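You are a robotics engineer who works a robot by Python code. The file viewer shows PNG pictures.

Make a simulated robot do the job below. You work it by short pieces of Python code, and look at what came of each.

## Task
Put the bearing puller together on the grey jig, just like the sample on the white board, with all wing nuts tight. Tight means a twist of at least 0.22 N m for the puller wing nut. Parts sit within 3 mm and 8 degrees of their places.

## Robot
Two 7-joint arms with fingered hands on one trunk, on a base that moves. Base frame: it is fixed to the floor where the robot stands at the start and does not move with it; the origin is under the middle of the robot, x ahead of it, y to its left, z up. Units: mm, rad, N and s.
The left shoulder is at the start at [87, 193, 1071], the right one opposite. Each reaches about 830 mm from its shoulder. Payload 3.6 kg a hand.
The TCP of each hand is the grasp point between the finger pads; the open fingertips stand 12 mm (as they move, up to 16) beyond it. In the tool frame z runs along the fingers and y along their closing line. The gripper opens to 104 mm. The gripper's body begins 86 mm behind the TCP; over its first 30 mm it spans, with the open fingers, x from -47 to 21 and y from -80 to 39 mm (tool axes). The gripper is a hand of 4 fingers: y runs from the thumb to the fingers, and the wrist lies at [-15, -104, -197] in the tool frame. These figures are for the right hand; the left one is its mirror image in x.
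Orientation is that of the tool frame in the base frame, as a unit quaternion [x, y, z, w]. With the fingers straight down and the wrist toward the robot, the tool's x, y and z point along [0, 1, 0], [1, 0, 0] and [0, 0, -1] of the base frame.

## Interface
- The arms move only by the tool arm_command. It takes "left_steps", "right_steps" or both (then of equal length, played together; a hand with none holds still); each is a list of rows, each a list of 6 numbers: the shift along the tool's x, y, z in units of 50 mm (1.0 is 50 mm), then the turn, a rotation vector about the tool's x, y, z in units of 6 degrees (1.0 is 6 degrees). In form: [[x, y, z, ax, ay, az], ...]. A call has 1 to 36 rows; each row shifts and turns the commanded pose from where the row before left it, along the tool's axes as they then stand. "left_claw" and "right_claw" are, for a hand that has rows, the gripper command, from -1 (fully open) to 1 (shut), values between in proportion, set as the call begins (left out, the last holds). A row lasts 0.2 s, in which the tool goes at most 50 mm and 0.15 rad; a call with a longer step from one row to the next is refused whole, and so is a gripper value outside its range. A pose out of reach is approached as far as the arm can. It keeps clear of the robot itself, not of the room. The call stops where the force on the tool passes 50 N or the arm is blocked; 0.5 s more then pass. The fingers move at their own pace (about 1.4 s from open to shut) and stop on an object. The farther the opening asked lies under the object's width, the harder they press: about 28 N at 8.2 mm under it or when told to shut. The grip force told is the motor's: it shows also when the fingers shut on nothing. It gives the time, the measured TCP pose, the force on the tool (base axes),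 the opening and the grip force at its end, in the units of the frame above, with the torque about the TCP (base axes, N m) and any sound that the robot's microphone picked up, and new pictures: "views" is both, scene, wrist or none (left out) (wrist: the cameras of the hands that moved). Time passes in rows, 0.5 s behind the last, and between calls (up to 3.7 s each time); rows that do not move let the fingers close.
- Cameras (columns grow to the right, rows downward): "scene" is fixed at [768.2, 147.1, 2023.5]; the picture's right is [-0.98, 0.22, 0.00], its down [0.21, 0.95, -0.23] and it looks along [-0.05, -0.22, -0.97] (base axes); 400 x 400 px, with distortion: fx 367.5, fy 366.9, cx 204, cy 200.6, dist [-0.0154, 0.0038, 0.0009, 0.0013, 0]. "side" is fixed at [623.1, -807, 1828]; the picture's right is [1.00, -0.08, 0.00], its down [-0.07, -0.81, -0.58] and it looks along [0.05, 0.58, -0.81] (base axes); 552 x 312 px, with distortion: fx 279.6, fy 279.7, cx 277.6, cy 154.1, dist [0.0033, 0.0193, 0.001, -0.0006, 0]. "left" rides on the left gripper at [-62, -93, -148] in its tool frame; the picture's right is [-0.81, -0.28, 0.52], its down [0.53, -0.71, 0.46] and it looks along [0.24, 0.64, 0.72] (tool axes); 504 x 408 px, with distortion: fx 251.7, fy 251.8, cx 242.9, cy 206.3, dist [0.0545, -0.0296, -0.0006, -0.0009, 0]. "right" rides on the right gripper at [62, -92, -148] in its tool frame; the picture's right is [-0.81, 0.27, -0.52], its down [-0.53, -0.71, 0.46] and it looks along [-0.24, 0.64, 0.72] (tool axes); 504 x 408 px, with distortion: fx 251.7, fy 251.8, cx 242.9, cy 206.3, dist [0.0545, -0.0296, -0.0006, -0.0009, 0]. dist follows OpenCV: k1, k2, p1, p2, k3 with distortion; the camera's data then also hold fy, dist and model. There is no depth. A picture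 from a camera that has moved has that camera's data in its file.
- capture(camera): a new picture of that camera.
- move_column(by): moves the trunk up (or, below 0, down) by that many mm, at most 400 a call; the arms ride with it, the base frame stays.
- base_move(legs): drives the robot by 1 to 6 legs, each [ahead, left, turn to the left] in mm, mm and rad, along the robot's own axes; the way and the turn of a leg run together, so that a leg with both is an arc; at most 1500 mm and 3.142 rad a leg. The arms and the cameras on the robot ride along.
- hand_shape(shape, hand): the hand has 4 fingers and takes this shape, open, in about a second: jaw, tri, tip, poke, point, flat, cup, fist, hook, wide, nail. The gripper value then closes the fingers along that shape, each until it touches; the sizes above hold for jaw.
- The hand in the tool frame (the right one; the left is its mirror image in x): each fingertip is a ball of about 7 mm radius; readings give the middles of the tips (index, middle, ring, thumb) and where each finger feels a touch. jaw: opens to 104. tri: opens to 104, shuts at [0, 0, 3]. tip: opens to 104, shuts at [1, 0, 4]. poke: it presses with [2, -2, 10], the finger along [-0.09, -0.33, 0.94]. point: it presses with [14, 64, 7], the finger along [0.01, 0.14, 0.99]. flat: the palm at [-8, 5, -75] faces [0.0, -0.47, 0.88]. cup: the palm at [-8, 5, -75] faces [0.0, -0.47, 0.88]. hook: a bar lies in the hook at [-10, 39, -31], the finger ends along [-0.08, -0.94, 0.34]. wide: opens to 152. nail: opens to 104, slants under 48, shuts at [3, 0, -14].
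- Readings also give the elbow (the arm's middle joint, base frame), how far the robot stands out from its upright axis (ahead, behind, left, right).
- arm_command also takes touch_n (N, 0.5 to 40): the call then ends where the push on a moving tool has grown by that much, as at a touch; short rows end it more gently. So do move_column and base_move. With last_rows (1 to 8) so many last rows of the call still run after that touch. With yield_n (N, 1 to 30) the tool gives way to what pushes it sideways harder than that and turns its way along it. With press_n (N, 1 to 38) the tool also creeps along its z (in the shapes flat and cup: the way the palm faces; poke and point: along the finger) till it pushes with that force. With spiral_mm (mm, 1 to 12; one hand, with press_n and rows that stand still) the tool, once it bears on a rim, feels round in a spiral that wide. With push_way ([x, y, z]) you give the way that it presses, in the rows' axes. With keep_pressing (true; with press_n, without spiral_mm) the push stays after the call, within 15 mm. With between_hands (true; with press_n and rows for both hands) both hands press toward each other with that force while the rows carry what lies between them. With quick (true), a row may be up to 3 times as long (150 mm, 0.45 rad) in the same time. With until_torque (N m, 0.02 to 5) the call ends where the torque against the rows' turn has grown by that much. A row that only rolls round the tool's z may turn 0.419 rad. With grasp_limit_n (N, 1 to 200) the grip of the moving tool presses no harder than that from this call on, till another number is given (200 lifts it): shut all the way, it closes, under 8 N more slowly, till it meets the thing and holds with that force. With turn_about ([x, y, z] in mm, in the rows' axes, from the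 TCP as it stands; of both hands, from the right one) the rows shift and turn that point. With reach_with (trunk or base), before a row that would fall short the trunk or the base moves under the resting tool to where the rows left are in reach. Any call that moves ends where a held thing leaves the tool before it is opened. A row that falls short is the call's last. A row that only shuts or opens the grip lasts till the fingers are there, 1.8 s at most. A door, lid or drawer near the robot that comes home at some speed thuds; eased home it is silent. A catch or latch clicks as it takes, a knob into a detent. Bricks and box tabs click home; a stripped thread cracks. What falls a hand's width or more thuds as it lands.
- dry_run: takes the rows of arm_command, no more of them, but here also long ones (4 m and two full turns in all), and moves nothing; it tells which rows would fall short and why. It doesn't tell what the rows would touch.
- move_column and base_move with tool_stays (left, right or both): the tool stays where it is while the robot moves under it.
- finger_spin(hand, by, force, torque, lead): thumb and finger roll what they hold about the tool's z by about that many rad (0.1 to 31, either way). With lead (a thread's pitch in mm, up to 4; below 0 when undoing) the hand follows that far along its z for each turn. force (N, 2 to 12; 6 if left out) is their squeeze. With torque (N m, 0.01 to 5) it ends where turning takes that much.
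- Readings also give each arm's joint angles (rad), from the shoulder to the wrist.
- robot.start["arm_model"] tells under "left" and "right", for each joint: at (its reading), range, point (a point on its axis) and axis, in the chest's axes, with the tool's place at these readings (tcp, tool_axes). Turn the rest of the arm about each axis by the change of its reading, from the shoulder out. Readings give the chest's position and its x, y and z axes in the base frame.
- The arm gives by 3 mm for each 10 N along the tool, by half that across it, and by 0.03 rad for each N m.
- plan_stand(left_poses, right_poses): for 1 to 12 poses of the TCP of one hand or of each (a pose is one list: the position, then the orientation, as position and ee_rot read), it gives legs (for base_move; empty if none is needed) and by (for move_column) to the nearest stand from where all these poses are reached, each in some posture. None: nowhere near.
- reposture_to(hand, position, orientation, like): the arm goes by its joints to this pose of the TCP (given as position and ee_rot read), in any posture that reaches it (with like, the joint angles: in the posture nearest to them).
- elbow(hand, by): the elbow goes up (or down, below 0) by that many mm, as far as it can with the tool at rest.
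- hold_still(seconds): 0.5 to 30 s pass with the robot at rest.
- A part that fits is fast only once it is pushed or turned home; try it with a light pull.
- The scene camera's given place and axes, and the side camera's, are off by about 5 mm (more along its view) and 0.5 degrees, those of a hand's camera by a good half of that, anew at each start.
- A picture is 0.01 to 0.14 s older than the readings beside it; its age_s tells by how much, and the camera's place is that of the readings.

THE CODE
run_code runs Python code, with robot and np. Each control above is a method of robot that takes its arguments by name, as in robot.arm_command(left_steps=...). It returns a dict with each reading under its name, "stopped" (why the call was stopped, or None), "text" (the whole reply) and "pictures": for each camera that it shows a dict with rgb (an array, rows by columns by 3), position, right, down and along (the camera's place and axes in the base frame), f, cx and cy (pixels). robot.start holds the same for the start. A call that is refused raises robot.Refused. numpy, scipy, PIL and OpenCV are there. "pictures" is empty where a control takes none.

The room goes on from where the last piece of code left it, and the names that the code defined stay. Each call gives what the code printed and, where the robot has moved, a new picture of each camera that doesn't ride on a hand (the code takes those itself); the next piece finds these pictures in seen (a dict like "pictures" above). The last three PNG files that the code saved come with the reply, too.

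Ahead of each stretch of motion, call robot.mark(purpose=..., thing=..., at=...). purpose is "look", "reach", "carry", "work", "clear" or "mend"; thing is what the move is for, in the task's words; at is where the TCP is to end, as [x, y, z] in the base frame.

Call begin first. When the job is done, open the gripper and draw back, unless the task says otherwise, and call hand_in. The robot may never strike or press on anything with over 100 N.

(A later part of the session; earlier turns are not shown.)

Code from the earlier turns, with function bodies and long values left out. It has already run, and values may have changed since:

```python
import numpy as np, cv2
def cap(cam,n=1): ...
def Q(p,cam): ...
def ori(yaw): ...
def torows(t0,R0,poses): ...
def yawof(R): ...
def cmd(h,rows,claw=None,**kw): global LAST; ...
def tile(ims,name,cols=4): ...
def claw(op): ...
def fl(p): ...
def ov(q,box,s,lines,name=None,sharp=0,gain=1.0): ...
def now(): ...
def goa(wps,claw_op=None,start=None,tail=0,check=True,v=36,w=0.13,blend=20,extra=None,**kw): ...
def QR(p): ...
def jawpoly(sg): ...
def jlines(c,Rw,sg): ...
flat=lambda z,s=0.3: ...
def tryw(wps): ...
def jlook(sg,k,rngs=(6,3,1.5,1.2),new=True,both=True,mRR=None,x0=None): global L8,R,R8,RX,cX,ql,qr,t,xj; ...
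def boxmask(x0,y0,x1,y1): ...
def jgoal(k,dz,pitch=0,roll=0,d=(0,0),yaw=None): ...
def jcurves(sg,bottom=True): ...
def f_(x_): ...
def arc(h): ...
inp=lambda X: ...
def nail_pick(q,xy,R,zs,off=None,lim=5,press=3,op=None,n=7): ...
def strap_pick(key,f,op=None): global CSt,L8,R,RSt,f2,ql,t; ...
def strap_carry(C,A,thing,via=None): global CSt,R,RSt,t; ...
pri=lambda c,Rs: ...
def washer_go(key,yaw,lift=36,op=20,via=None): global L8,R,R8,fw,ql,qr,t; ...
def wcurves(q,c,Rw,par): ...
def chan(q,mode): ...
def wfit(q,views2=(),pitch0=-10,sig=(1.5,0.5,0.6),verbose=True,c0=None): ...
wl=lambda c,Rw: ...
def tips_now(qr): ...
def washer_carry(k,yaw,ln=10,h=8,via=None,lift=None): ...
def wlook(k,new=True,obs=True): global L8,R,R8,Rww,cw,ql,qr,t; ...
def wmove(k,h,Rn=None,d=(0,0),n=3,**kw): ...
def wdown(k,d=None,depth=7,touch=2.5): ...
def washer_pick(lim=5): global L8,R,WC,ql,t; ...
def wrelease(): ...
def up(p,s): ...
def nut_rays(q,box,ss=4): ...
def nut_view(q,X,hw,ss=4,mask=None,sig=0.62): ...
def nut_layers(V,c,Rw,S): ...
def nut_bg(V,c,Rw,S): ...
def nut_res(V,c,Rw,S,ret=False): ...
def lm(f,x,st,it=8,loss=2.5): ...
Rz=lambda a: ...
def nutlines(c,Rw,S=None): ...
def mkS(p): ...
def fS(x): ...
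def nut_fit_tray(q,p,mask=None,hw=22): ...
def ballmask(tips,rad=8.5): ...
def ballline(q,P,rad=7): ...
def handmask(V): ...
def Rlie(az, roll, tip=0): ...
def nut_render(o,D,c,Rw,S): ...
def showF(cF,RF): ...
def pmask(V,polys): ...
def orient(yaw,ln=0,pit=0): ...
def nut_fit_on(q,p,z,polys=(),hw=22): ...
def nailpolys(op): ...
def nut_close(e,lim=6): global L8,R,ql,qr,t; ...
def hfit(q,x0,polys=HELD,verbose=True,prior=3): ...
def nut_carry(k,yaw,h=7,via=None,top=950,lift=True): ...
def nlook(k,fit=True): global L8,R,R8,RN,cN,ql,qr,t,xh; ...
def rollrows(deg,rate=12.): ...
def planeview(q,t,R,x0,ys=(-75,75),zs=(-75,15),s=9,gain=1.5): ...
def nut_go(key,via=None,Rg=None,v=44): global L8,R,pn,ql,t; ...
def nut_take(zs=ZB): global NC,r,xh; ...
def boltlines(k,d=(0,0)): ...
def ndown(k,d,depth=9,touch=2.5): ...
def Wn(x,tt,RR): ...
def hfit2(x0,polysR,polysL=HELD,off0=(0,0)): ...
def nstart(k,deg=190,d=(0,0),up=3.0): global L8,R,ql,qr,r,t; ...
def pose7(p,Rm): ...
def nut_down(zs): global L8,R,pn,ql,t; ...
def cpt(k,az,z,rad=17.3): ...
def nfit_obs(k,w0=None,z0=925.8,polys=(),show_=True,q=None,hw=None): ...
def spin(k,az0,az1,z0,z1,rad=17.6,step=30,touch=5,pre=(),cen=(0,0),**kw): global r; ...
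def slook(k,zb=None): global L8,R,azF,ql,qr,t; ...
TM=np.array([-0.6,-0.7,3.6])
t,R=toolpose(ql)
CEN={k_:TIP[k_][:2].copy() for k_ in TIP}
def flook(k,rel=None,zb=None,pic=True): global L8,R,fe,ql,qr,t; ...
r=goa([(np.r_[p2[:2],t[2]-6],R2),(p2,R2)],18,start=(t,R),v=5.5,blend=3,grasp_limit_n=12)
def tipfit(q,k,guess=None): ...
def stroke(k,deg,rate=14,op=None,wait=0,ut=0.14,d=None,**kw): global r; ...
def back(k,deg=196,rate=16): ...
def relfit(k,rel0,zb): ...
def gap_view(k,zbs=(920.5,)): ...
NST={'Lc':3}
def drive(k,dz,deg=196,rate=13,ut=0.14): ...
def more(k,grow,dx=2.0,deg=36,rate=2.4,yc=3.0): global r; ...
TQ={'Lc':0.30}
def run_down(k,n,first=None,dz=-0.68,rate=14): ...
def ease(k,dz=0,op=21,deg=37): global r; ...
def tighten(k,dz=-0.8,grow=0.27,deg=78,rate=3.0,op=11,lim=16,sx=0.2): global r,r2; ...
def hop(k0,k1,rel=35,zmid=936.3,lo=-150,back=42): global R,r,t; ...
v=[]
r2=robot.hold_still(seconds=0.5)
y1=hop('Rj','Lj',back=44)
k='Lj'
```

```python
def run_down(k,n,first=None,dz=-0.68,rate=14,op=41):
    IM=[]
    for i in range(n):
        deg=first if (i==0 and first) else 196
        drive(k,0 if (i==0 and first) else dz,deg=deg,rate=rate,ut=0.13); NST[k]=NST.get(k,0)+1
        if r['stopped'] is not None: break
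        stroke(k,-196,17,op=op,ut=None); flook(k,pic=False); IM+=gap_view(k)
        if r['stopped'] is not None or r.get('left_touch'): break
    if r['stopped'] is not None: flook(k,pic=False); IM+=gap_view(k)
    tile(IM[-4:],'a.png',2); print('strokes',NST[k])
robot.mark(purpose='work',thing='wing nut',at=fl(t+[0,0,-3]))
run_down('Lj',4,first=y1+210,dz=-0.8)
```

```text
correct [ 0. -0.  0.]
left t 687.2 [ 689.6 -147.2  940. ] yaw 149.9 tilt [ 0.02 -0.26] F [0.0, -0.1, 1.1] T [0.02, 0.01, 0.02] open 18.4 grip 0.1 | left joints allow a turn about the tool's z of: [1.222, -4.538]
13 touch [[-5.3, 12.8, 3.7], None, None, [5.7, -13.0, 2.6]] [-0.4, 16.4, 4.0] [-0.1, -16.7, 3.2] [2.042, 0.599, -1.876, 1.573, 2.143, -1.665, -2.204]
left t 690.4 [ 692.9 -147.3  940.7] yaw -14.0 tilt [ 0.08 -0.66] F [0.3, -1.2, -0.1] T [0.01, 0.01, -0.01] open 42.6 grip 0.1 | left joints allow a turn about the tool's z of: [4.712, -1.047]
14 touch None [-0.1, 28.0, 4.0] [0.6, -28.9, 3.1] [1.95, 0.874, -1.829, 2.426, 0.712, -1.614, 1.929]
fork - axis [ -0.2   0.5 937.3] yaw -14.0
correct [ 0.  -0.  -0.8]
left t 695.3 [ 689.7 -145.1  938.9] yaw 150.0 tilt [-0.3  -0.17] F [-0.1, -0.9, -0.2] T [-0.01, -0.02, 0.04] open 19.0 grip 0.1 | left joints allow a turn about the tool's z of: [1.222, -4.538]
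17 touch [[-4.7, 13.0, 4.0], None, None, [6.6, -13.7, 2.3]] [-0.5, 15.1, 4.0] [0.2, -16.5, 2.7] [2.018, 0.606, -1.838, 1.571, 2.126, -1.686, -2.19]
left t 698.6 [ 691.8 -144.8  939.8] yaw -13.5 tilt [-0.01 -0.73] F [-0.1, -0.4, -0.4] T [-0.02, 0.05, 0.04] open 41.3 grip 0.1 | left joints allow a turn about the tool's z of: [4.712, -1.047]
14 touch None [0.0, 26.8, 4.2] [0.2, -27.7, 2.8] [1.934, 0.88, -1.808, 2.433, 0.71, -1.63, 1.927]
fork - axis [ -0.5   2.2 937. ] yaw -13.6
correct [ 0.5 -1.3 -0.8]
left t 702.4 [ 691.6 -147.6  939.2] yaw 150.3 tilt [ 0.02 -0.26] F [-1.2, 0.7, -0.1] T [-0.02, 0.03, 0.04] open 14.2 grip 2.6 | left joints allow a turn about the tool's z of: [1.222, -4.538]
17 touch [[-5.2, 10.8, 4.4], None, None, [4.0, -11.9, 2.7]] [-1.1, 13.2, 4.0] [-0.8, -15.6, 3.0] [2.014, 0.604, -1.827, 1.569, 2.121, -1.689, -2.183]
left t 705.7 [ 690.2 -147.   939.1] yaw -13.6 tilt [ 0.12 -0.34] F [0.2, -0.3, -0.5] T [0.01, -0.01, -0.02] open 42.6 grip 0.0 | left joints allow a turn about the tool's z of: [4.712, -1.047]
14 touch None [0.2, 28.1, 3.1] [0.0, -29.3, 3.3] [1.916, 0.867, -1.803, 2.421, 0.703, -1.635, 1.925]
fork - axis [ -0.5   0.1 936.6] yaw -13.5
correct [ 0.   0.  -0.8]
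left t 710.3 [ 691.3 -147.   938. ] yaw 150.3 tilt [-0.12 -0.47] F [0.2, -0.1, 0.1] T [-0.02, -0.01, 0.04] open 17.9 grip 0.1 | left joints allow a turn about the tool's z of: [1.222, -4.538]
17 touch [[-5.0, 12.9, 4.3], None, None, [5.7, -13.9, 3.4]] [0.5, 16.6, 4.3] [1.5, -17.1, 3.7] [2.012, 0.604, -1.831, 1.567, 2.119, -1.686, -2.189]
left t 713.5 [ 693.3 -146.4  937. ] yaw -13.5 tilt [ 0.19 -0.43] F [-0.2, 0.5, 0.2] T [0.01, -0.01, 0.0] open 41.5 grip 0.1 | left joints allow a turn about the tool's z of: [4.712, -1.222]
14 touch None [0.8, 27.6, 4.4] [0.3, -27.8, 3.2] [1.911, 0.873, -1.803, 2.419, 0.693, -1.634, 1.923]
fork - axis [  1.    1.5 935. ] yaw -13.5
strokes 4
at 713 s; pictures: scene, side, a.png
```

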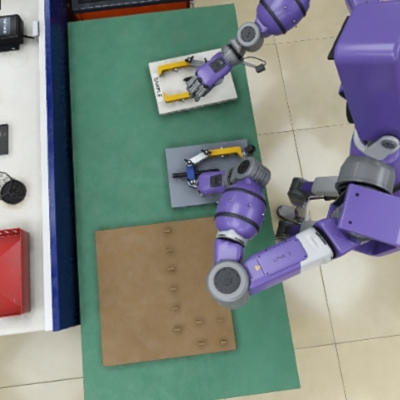

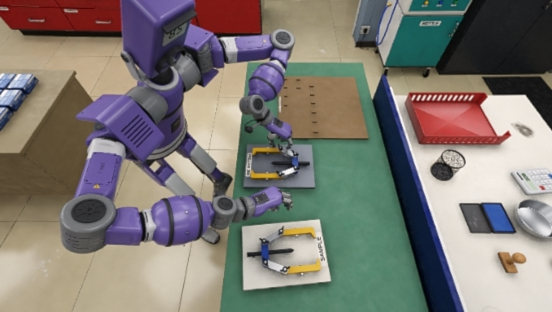

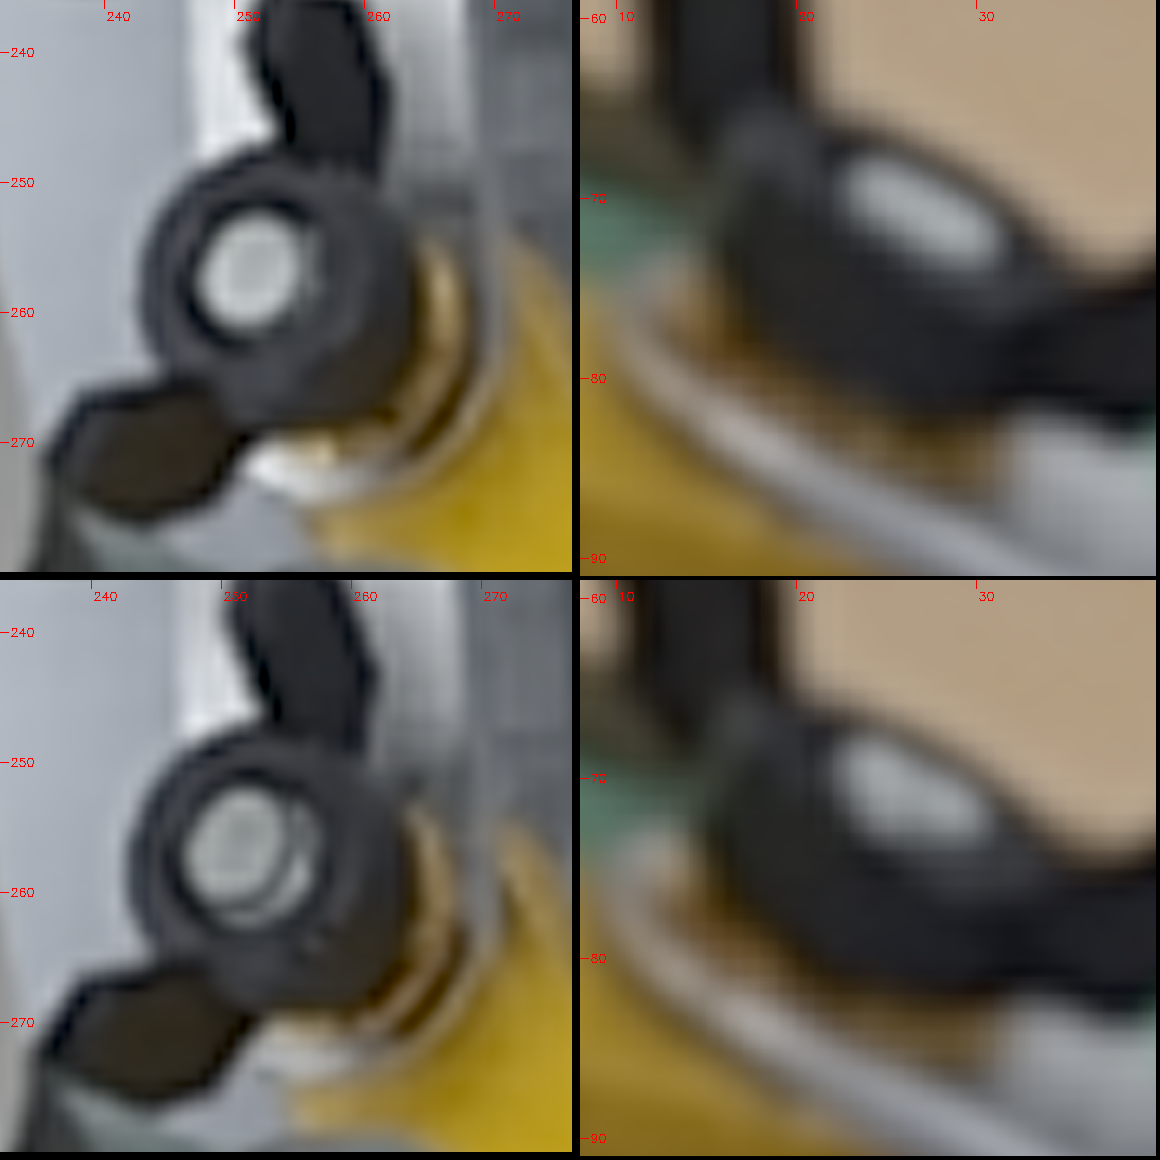

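```python
run_down('Lj',3,dz=-1.25,rate=13,op=40)
```

```text
correct [-0.  -0.  -1.2]
left t 717.5 [ 690.5 -147.6  936.8] yaw 150.0 tilt [-0.1  -0.06] F [-1.2, -0.9, -0.1] T [0.0, -0.03, 0.0] open 15.9 grip 1.9 | left joints allow a turn about the tool's z of: [1.222, -4.538]
18 touch [[-5.0, 9.7, 4.4], None, None, [2.9, -10.1, 3.1]] [-0.4, 13.8, 3.6] [-1.2, -15.1, 2.9] [2.002, 0.602, -1.827, 1.562, 2.112, -1.689, -2.189]
left t 720.8 [ 692.5 -146.8  937.2] yaw -13.5 tilt [-0.06 -0.48] F [0.6, 1.0, -0.9] T [0.01, 0.01, 0.01] open 40.6 grip 0.2 | left joints allow a turn about the tool's z of: [4.712, -1.047]
14 touch None [-0.7, 27.2, 4.1] [0.2, -27.1, 3.3] [1.922, 0.871, -1.801, 2.417, 0.709, -1.632, 1.922]
fork - axis [ -0.4  -0.4 934.7] yaw -13.4
correct [ 0.   0.  -1.2]
left t 724.7 [ 690.7 -147.9  936. ] yaw 150.3 tilt [-0.14 -0.21] F [-0.2, 0.2, -0.9] T [0.0, -0.02, 0.01] open 16.4 grip 0.2 | left joints allow a turn about the tool's z of: [1.222, -4.538]
18 touch [[-4.8, 13.2, 4.1], None, None, [3.9, -12.9, 3.7]] [-0.3, 15.4, 3.4] [-1.4, -16.0, 2.7] [2.007, 0.6, -1.834, 1.562, 2.119, -1.684, -2.19]
left t 727.9 [ 693.7 -148.5  934.3] yaw -13.6 tilt [ 0.24 -0.68] F [-0.4, 0.2, 0.1] T [0.01, 0.02, 0.0] open 38.3 grip 0.1 | left joints allow a turn about the tool's z of: [4.712, -1.047]
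14 touch None [-0.6, 26.8, 4.4] [0.3, -27.5, 2.2] [1.913, 0.866, -1.803, 2.419, 0.691, -1.635, 1.927]
fork - axis [  0.3  -1.3 932.2] yaw -13.6
correct [-0.1  1.2 -1.2]
left t 731.9 [ 691.3 -147.   935.2] yaw 150.0 tilt [ 0.06 -0.1 ] F [-1.9, -0.9, 0.2] T [0.01, -0.02, 0.06] open 13.1 grip 0.4 | left joints allow a turn about the tool's z of: [1.222, -4.538]
18 touch [[-5.2, 9.9, 5.6], None, None, [3.9, -13.0, 3.2]] [-0.2, 13.2, 4.9] [-1.0, -15.8, 3.4] [2.018, 0.602, -1.841, 1.571, 2.121, -1.682, -2.189]
left t 735.1 [ 693.7 -146.2  933.9] yaw -13.6 tilt [ 0.01 -0.57] F [-0.2, -0.6, 0.1] T [-0.01, 0.02, -0.02] open 40.8 grip 0.1 | left joints allow a turn about the tool's z of: [4.712, -1.047]
14 touch None [-0.3, 27.1, 4.0] [0.2, -28.0, 3.6] [1.911, 0.876, -1.803, 2.424, 0.689, -1.632, 1.922]
fork - axis [ -0.5   0.8 932.1] yaw -13.7
strokes 7
at 735 s; pictures: scene, side, a.png
```

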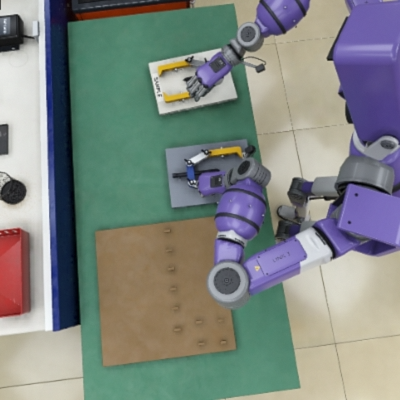

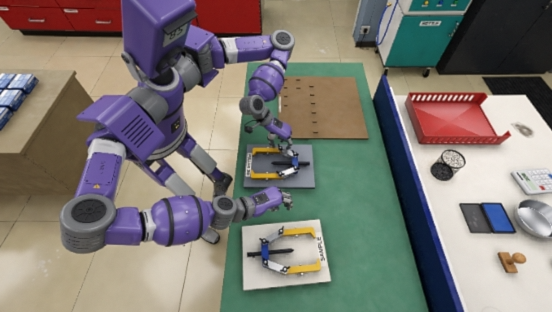

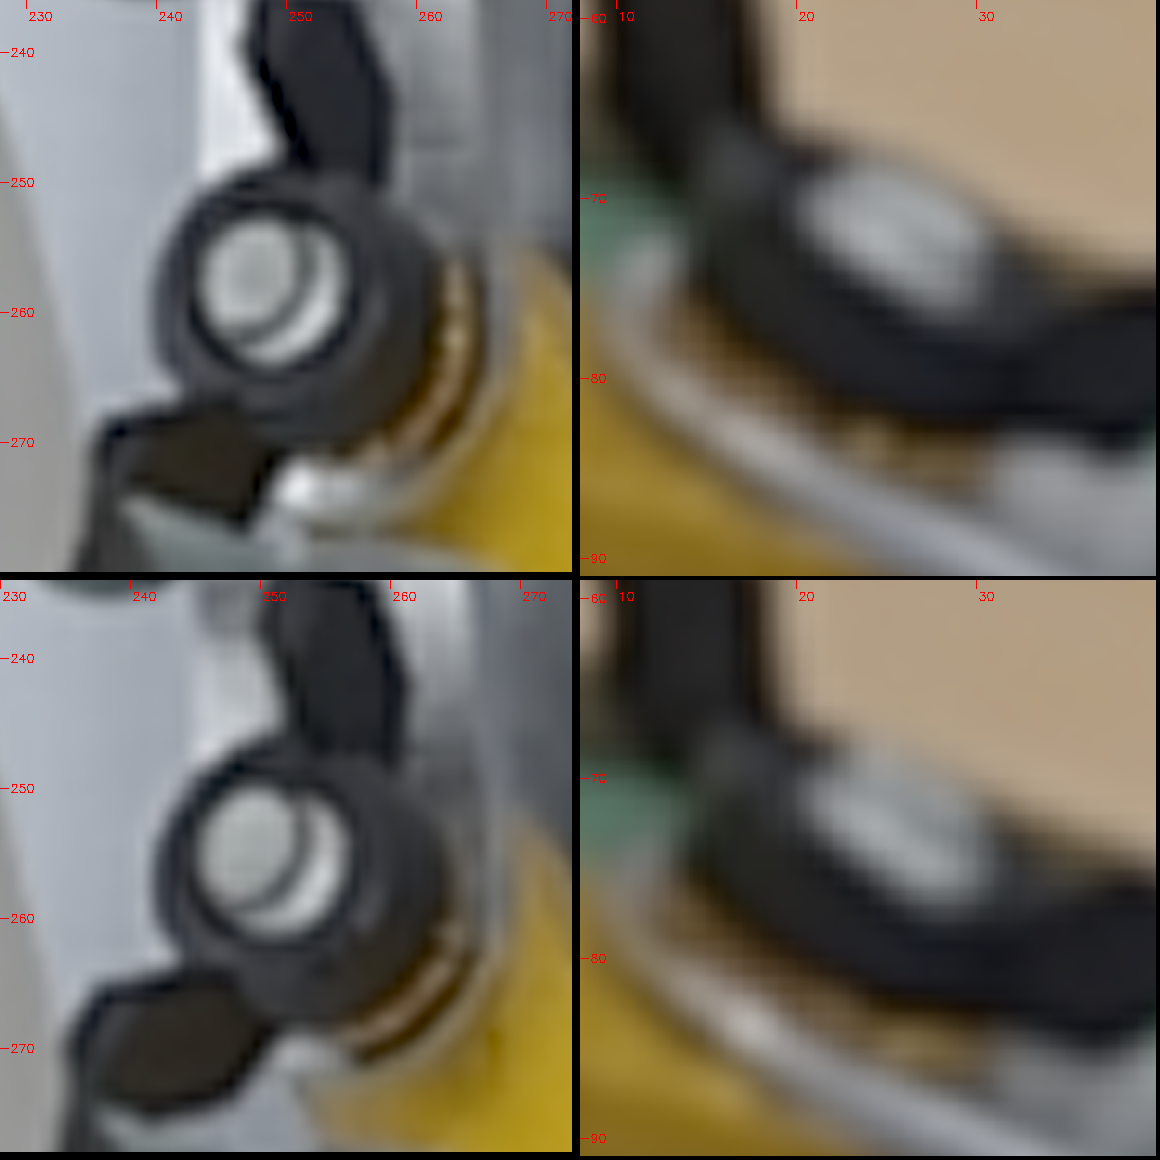

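```python
drive('Lj',-1.2,deg=196,rate=11,ut=0.13); NST['Lj']+=1
flook('Lj',pic=False); tile(gap_view('Lj'),'a.png',2); print(r['stopped'])
```

```text
correct [ 0.  -0.  -1.2]
left t 739.4 [ 691.3 -148.2  933.7] yaw 178.9 tilt [-0.09 -0.4 ] F [1.3, -0.2, 0.9] T [0.01, 0.02, 0.07] open 15.5 grip 0.8 | left joints allow a turn about the tool's z of: [1.745, -4.014] / stopped in row 18 (left hand): the torque grew by the amount asked; the commanded pose is now the measured one
21 touch [[-5.2, 14.1, 3.9], None, None, [2.9, -13.9, 2.8]] [-0.6, 15.9, 2.9] [-1.6, -16.0, 3.0] [1.986, 0.738, -1.813, 1.613, 2.197, -1.464, -1.85]
fork - axis [ -0.2   0.9 930.4] yaw 179.0
stopped in row 18 (left hand): the torque grew by the amount asked; the commanded pose is now the measured one
at 739 s; pictures: scene, side, a.png
```

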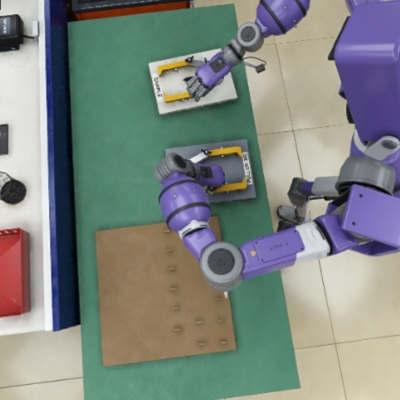

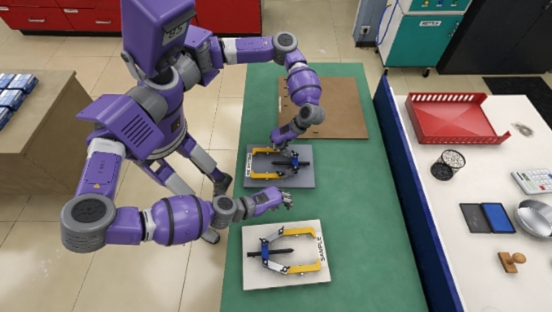

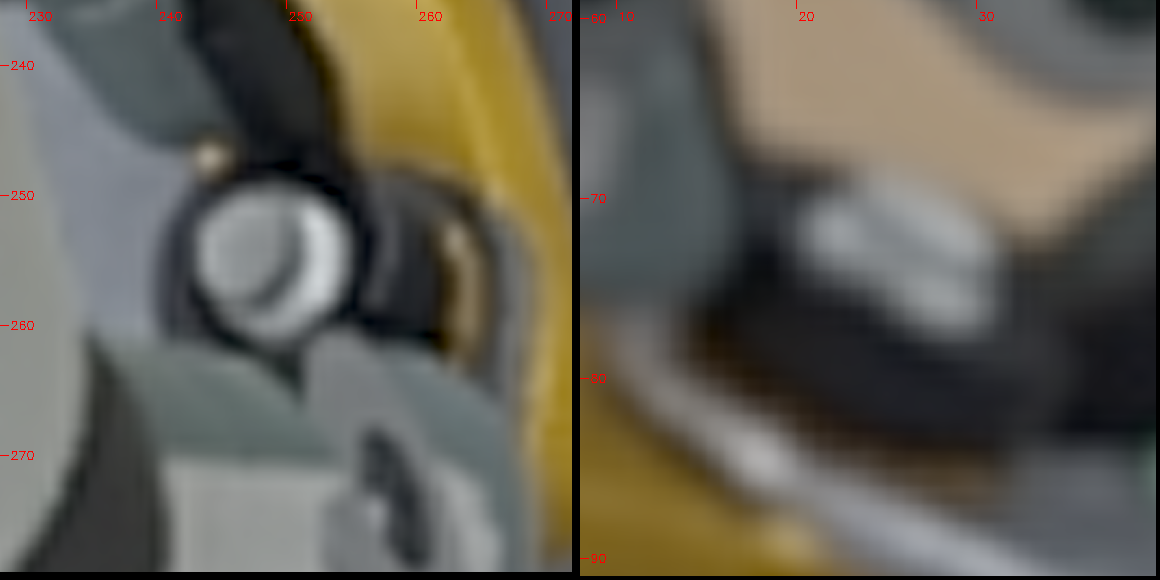

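```python
tighten('Lj',dz=-0.7,grow=0.27,deg=81,sx=0.18)
```

```text
left t 746.7 [ 688.4 -149.2  933.9] yaw 122.5 tilt [-0.63 -0.3 ] F [1.3, -0.6, 0.1] T [0.0, 0.04, 0.23] open 10.5 grip 0.1 | left joints allow a turn about the tool's z of: [0.698, -5.061] / stopped in row 22 (left hand): the torque grew by the amount asked; the commanded pose is now the measured one
touch [[-5.0, 16.1, 2.4], None, None, [-3.4, -13.5, -0.1]] [0.2, 14.5, 5.4] [-9.0, -14.5, 3.4]
fork - axis [ -2.9  -3.1 931. ] yaw 122.7
turned 56.3
at rest [0.02, 0.01, 0.26] [-0.82, -0.6, 0.15] 10.5 1.0
at 747 s; pictures: scene, side, a.png
```

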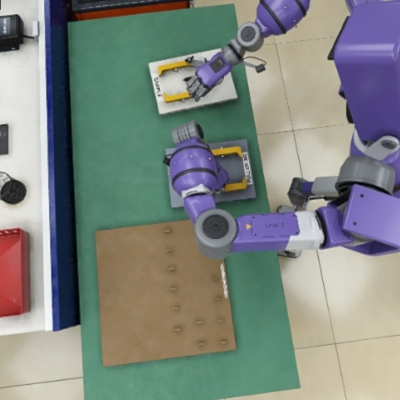

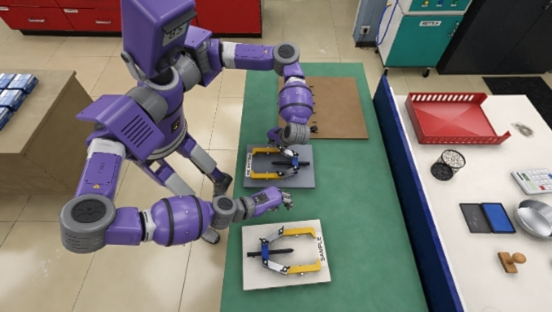

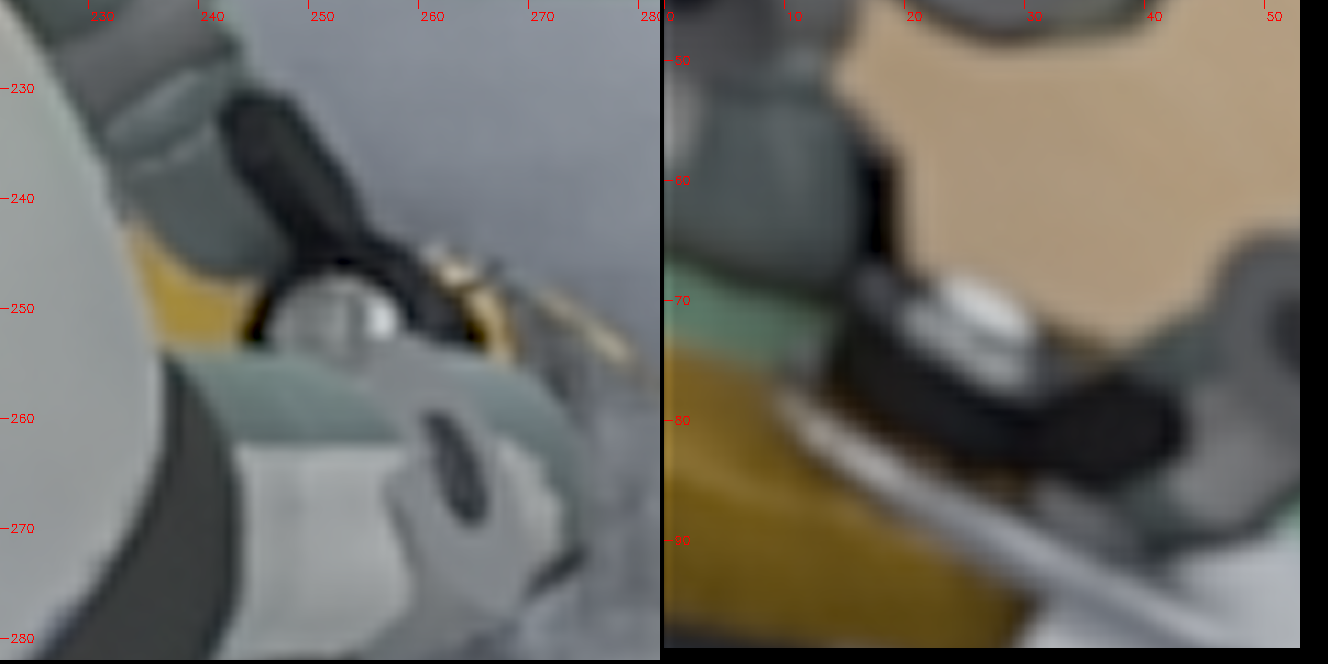

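```python
more('Lj',0.11,dx=0.0,deg=12.1,rate=2.4,yc=1.0)
v=[r['left_ft_torque'][2]]
for i in range(2):
    r2=robot.hold_still(seconds=0.5); v.append(r2['left_ft_torque'][2]); print('at rest',r2['left_ft_torque'],r2.get('left_mean force'),r2['left_opening'],r2['left_finger_force'])
print(np.mean(v))
```

```text
left t 748.9 [ 688.1 -150.5  934.6] yaw 117.3 tilt [-1.01 -0.72] F [-1.2, -0.4, -0.6] T [-0.02, 0.01, 0.24] open 10.5 grip 0.7 | left joints allow a turn about the tool's z of: [0.698, -5.061] / stopped in row 5 (left hand): the torque grew by the amount asked; the commanded pose is now the measured one
touch [[-5.0, 16.2, 2.5], None, None, [-3.4, -12.1, 3.4]] [0.2, 14.5, 5.4] [-9.4, -12.3, 3.1]
fork - axis [ -3.6  -2.9 931. ] yaw 117.3
turned 5.4
at rest [0.0, -0.01, 0.21] [-0.36, 0.12, 0.26] 10.5 0.7
at rest [-0.01, -0.02, 0.26] [-0.33, 0.17, -0.11] 10.5 0.2
0.23666666666666666
at 750 s; pictures: scene, side, a.png
```

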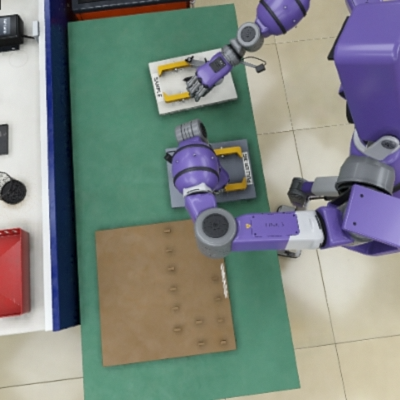

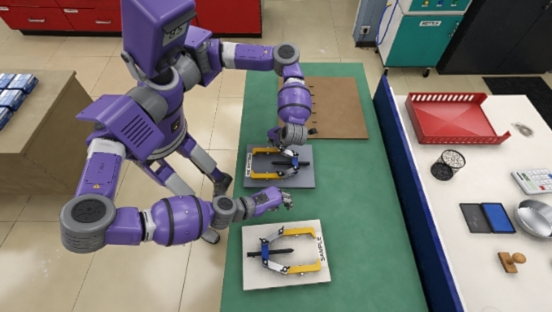

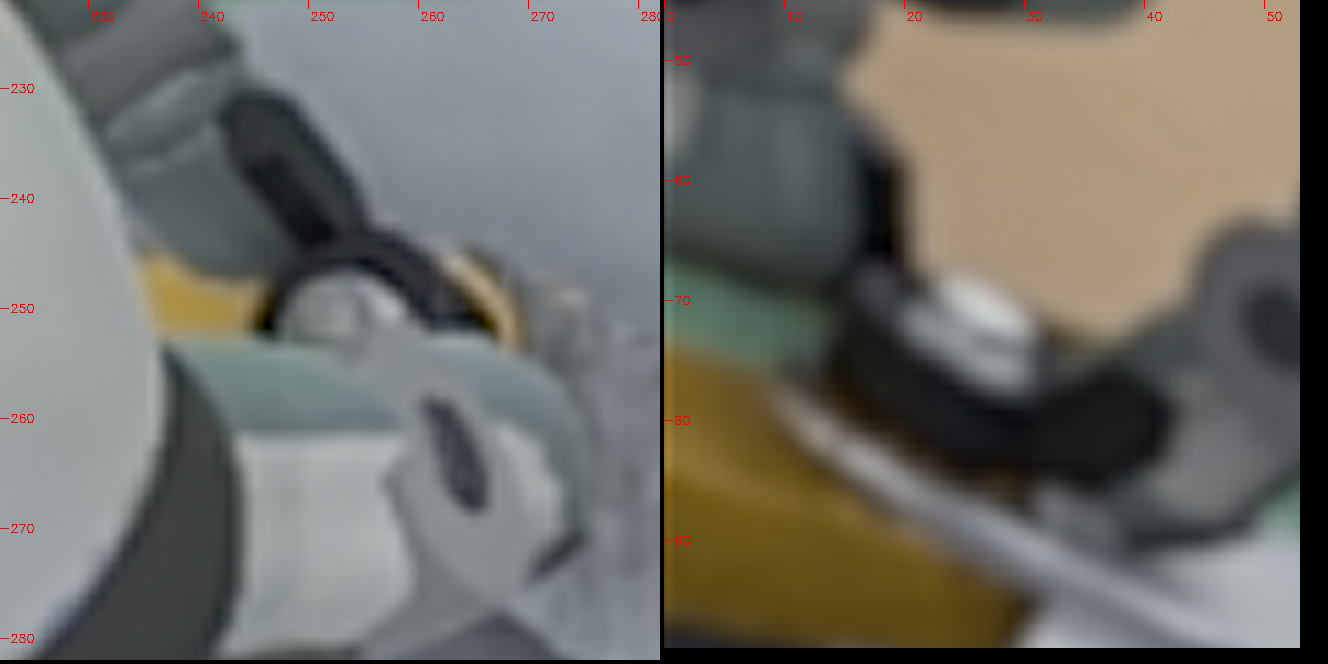

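```python
more('Lj',0.17,dx=0.0,deg=12.1,rate=2.0,yc=1.5)
v=[r['left_ft_torque'][2]]
for i in range(2):
    r2=robot.hold_still(seconds=0.5); v.append(r2['left_ft_torque'][2]); print('at rest',r2['left_ft_torque'],r2.get('left_mean force'),r2['left_opening'],r2['left_finger_force'])
print(np.mean(v))
```

```text
left t 752.2 [ 687.1 -148.3  933.8] yaw 104.9 tilt [-1.21 -0.5 ] F [0.7, 1.6, 0.6] T [0.04, 0.03, 0.26] open 9.0 grip 0.2 | left joints allow a turn about the tool's z of: [0.349, -2.793]
touch [[-3.3, 14.3, -1.3], None, None, [-5.7, -13.6, -3.1]] [0.7, 12.9, 5.4] [-8.4, -10.3, 1.9]
fork - axis [ -3.5  -2.2 930.7] yaw 105.0
turned 12.3
at rest [0.0, 0.02, 0.25] [0.78, 1.23, 0.91] 9.1 0.7
at rest [0.01, 0.02, 0.26] [0.82, 1.16, 0.76] 10.6 0.6
0.25666666666666665
at 753 s; pictures: scene, side, a.png
```

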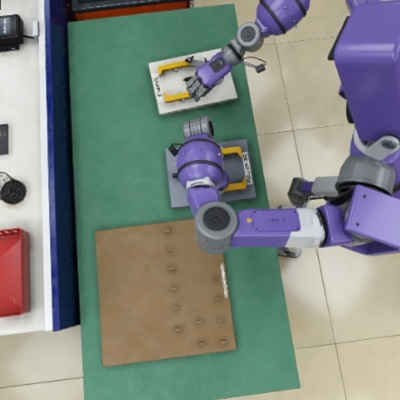

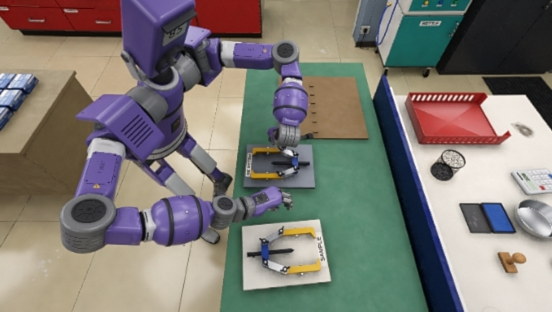

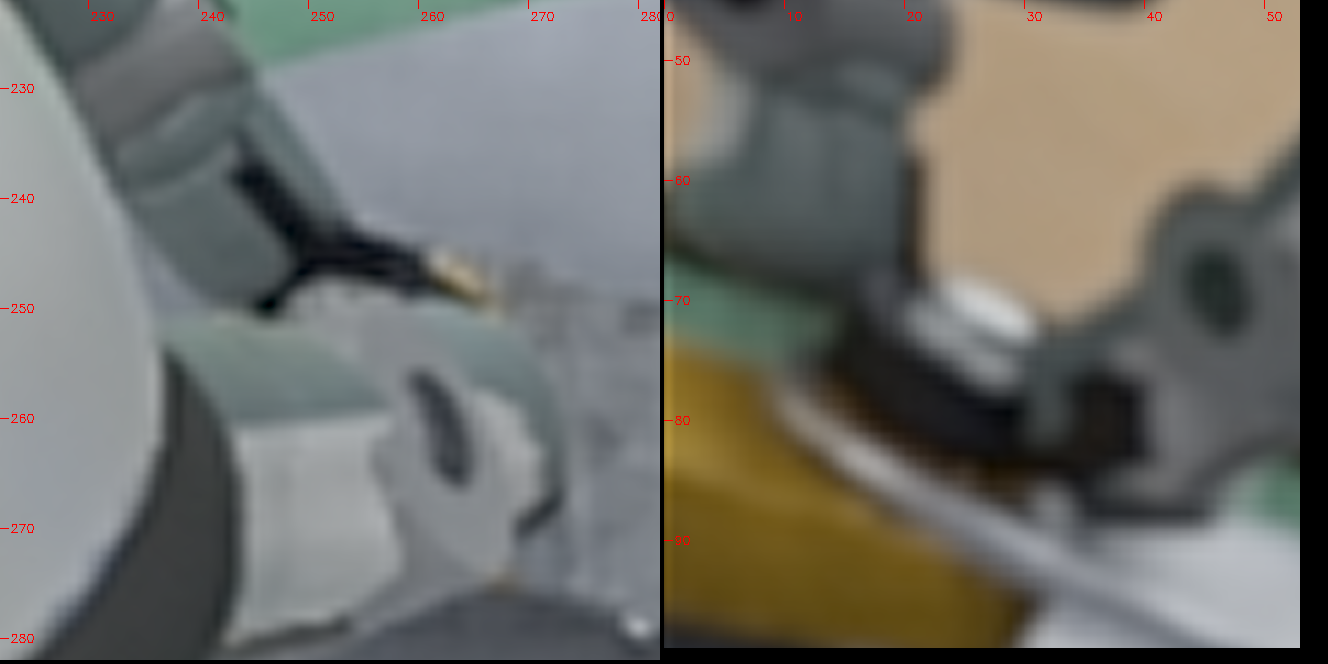

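```python
more('Lj',0.15,dx=0.0,deg=10.1,rate=2.0,yc=1.0)
v=[r['left_ft_torque'][2]]
for i in range(2):
    r2=robot.hold_still(seconds=0.5); v.append(r2['left_ft_torque'][2]); print('at rest',r2['left_ft_torque'],r2.get('left_mean force'),r2['left_opening'],r2['left_finger_force'])
print(np.mean(v)); print(r['text'])
```

```text
left t 754.7 [ 687.2 -149.4  934.4] yaw 100.4 tilt [-0.99 -0.55] F [-0.2, 1.4, 0.4] T [-0.02, 0.01, 0.32] open 7.7 grip 0.1 | left joints allow a turn about the tool's z of: [0.349, -2.793] / stopped in row 5 (left hand): the torque grew by the amount asked; the commanded pose is now the measured one
touch [[-2.1, 16.4, -1.0], None, None, [-5.8, -14.2, -2.9]] [0.7, 14.5, 5.2] [-9.0, -11.4, 2.7]
fork - axis [ -4.5  -3.1 931.7] yaw 100.4
turned 4.6
at rest [-0.04, 0.02, 0.32] [-0.57, 1.01, 0.23] 7.8 0.7
at rest [0.01, 0.04, 0.31] [-0.52, 1.01, 0.22] 7.8 1.0
0.31666666666666665
t: 754.7
left_position: [687.2, -149.4, 934.4]
left_ee_rot: [-0.091, 0.996, -0.004, -0.009]
left_force: [-0.2, 1.4, 0.4]
left_ft_torque: [-0.02, 0.01, 0.32]
left_opening: 7.7
left_finger_force: 0.1
left_shape: tip
left_fingertips: [[0.7, 14.5, 5.2], [9.2, -4.0, -48.1], [25.5, -6.9, -57.2], [-9.0, -11.4, 2.7]]
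left_touch: [[-2.1, 16.4, -1.0], -, -, [-5.8, -14.2, -2.9]]
left_joint angles: [2.07, 0.457, -1.918, 1.703, 1.854, -1.838, -2.761]
left_elbow: [727.2, 21.4, 1221.7]
right_position: [664.1, -428.1, 998.9]
right_ee_rot: [0.515, 0.827, 0.142, 0.174]
right_force: [0.3, -0.1, 0.1]
right_ft_torque: [-0.02, 0.0, 0.01]
right_opening: 13.0
right_finger_force: 0.0
right_shape: jaw
right_fingertips: [[6.1, 15.5, 3.8], [-10.7, 14.8, 5.1], [-26.4, 15.0, 0.1], [0.2, -15.5, 2.4]]
right_joint angles: [-0.756, 2.197, 0.81, 1.944, -0.065, 0.005, 1.534]
right_elbow: [253.4, -554.8, 1267.3]
left joints allow a turn about the tool's z of: [0.349, -2.793]
trunk travel left (down, up): [-441.0, 95.0]
robot x, y, heading: [264.3, -52.2, -0.551]
stands out: [582.0, 260.0, 376.0, 511.0]
chest position: [298.9, -75.6, 1218.4]
chest axes: [[0.7749, -0.4794, -0.4119], [0.5261, 0.8504, -0.0001], [0.3503, -0.2166, 0.9112]]
stops so far: 1
stopped in row 5 (left hand): the torque grew by the amount asked; the commanded pose is now the measured one
at 756 s; pictures: scene, side, a.png
```

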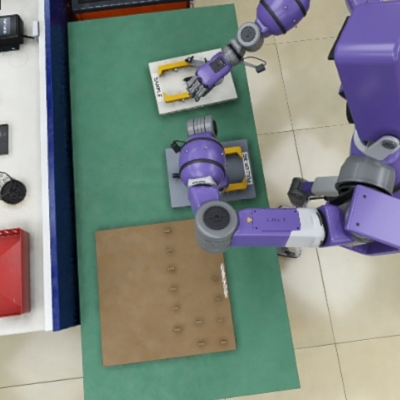

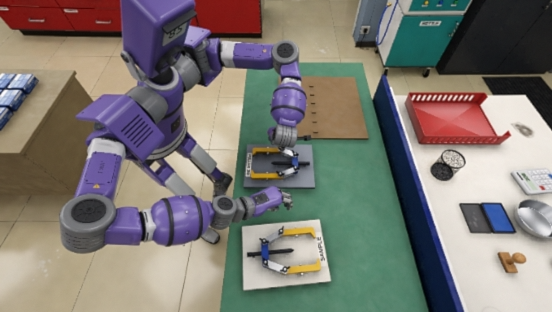

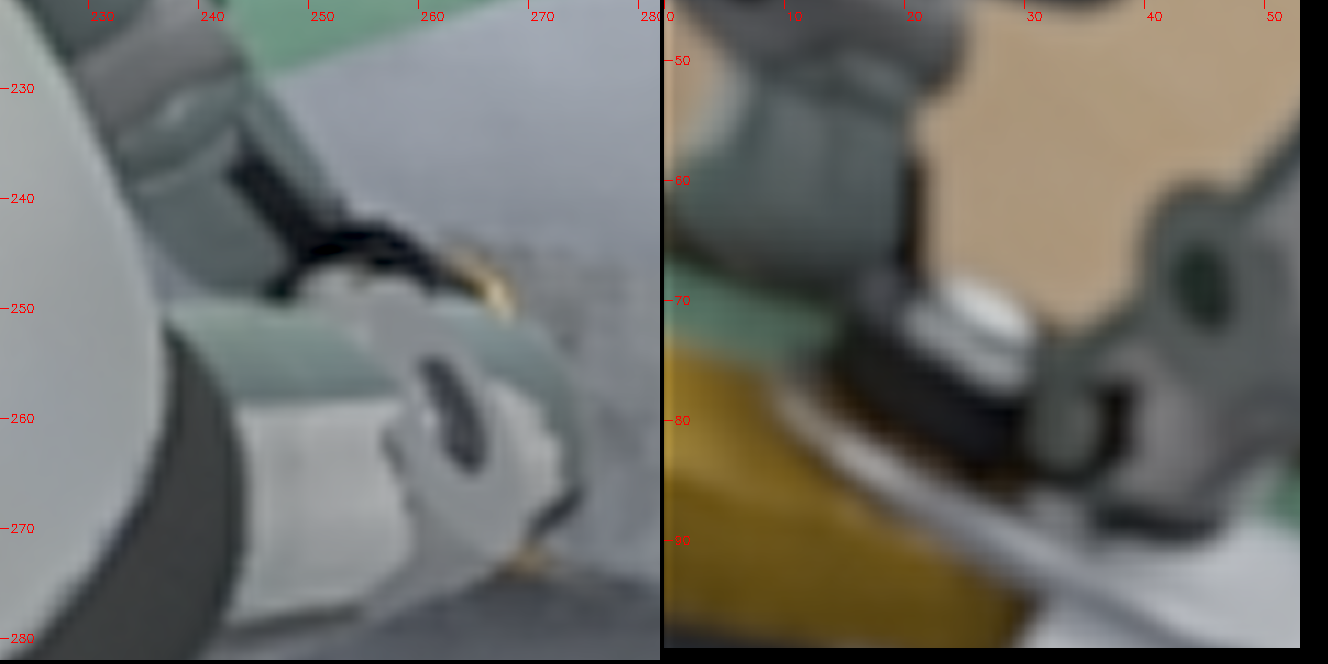

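```python
TQ['Lj']=0.32
t,R=now(); y0=yawof(R)-360; back=48
pend=np.array([668.,-120.,1050.]); Rend=ori(-170)
# check the way out first
robot.mark(purpose='clear',thing='wing nut',at=fl(pend))
c0=t+R@TM; c1=np.r_[CEN['Lj'],c0[2]+1]; P=[]
for s,a_ in((.12,5),(.35,13),(.6,22),(.85,31),(1,40),(1,back)):
    Ri=ori(y0+a_); P.append((c0+(c1-c0)*s-Ri@TM,Ri))
r=cmd('left',torows(t,R,P),claw=claw(23),grasp_limit_n=12); print(r.get('left_touch'))
assert r['stopped'] is None and abs(r['left_ft_torque'][2])<0.07 and np.linalg.norm(r['left_force'])<3,'still bearing'
flook('Lj',pic=False); A=gap_view('Lj')
t,R=now()
r=goa([(np.r_[t[:2],966],ori(y0+back+3))],30,v=14,w=0.143,blend=7)
tile(A,'a.png',2)
```

```text
left t 757.4 [ 690.  -147.7  934.8] yaw 147.6 tilt [0.3  0.17] F [0.2, -0.3, -0.5] T [0.02, 0.04, -0.03] open 22.1 grip 0.0 | left joints allow a turn about the tool's z of: [1.222, -4.538]
None
fork - axis [ -0.2   0.5 932.4] yaw 147.7
left t 758.6 [ 691.2 -145.6  964.8] yaw 151.3 tilt [-0.2  -0.12] F [-0.9, -0.5, -1.5] T [-0.01, 0.03, 0.01] open 27.0 grip 0.1 | left joints allow a turn about the tool's z of: [1.222, -4.538]
at 759 s; pictures: scene, side, a.png
```

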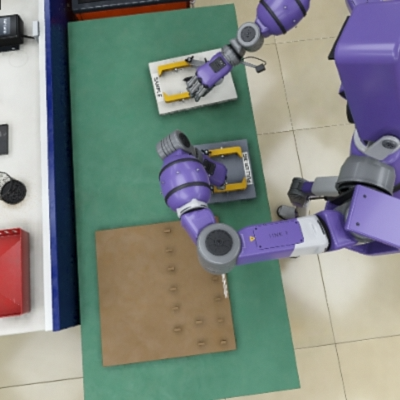

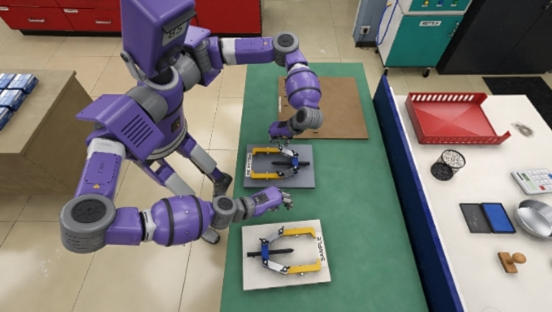

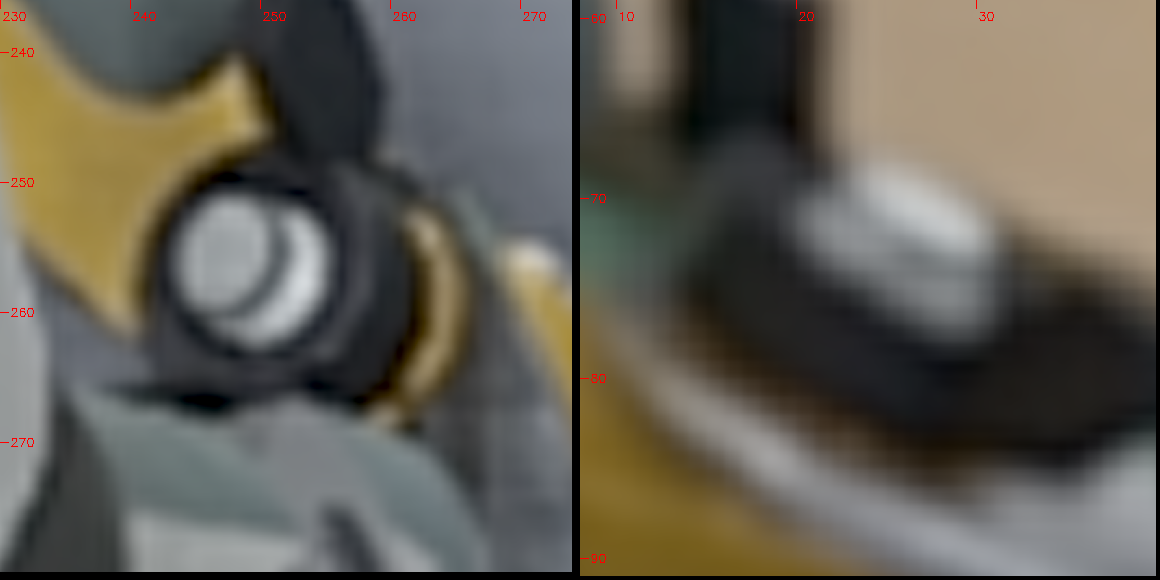

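```python
L8=cap('left',10); R8=cap('right',14); ql=Q(L8,'left'); qr=QR(R8)
tile([ov(ql,(0,0,504,408),2,[],gain=1.2,sharp=.4)],'a.png',1)
tile([ov(qr,(0,0,504,408),3,[],gain=1.2,sharp=.6)],'b.png',1)
```

```text
at 759 s; pictures: a.png, b.png
```

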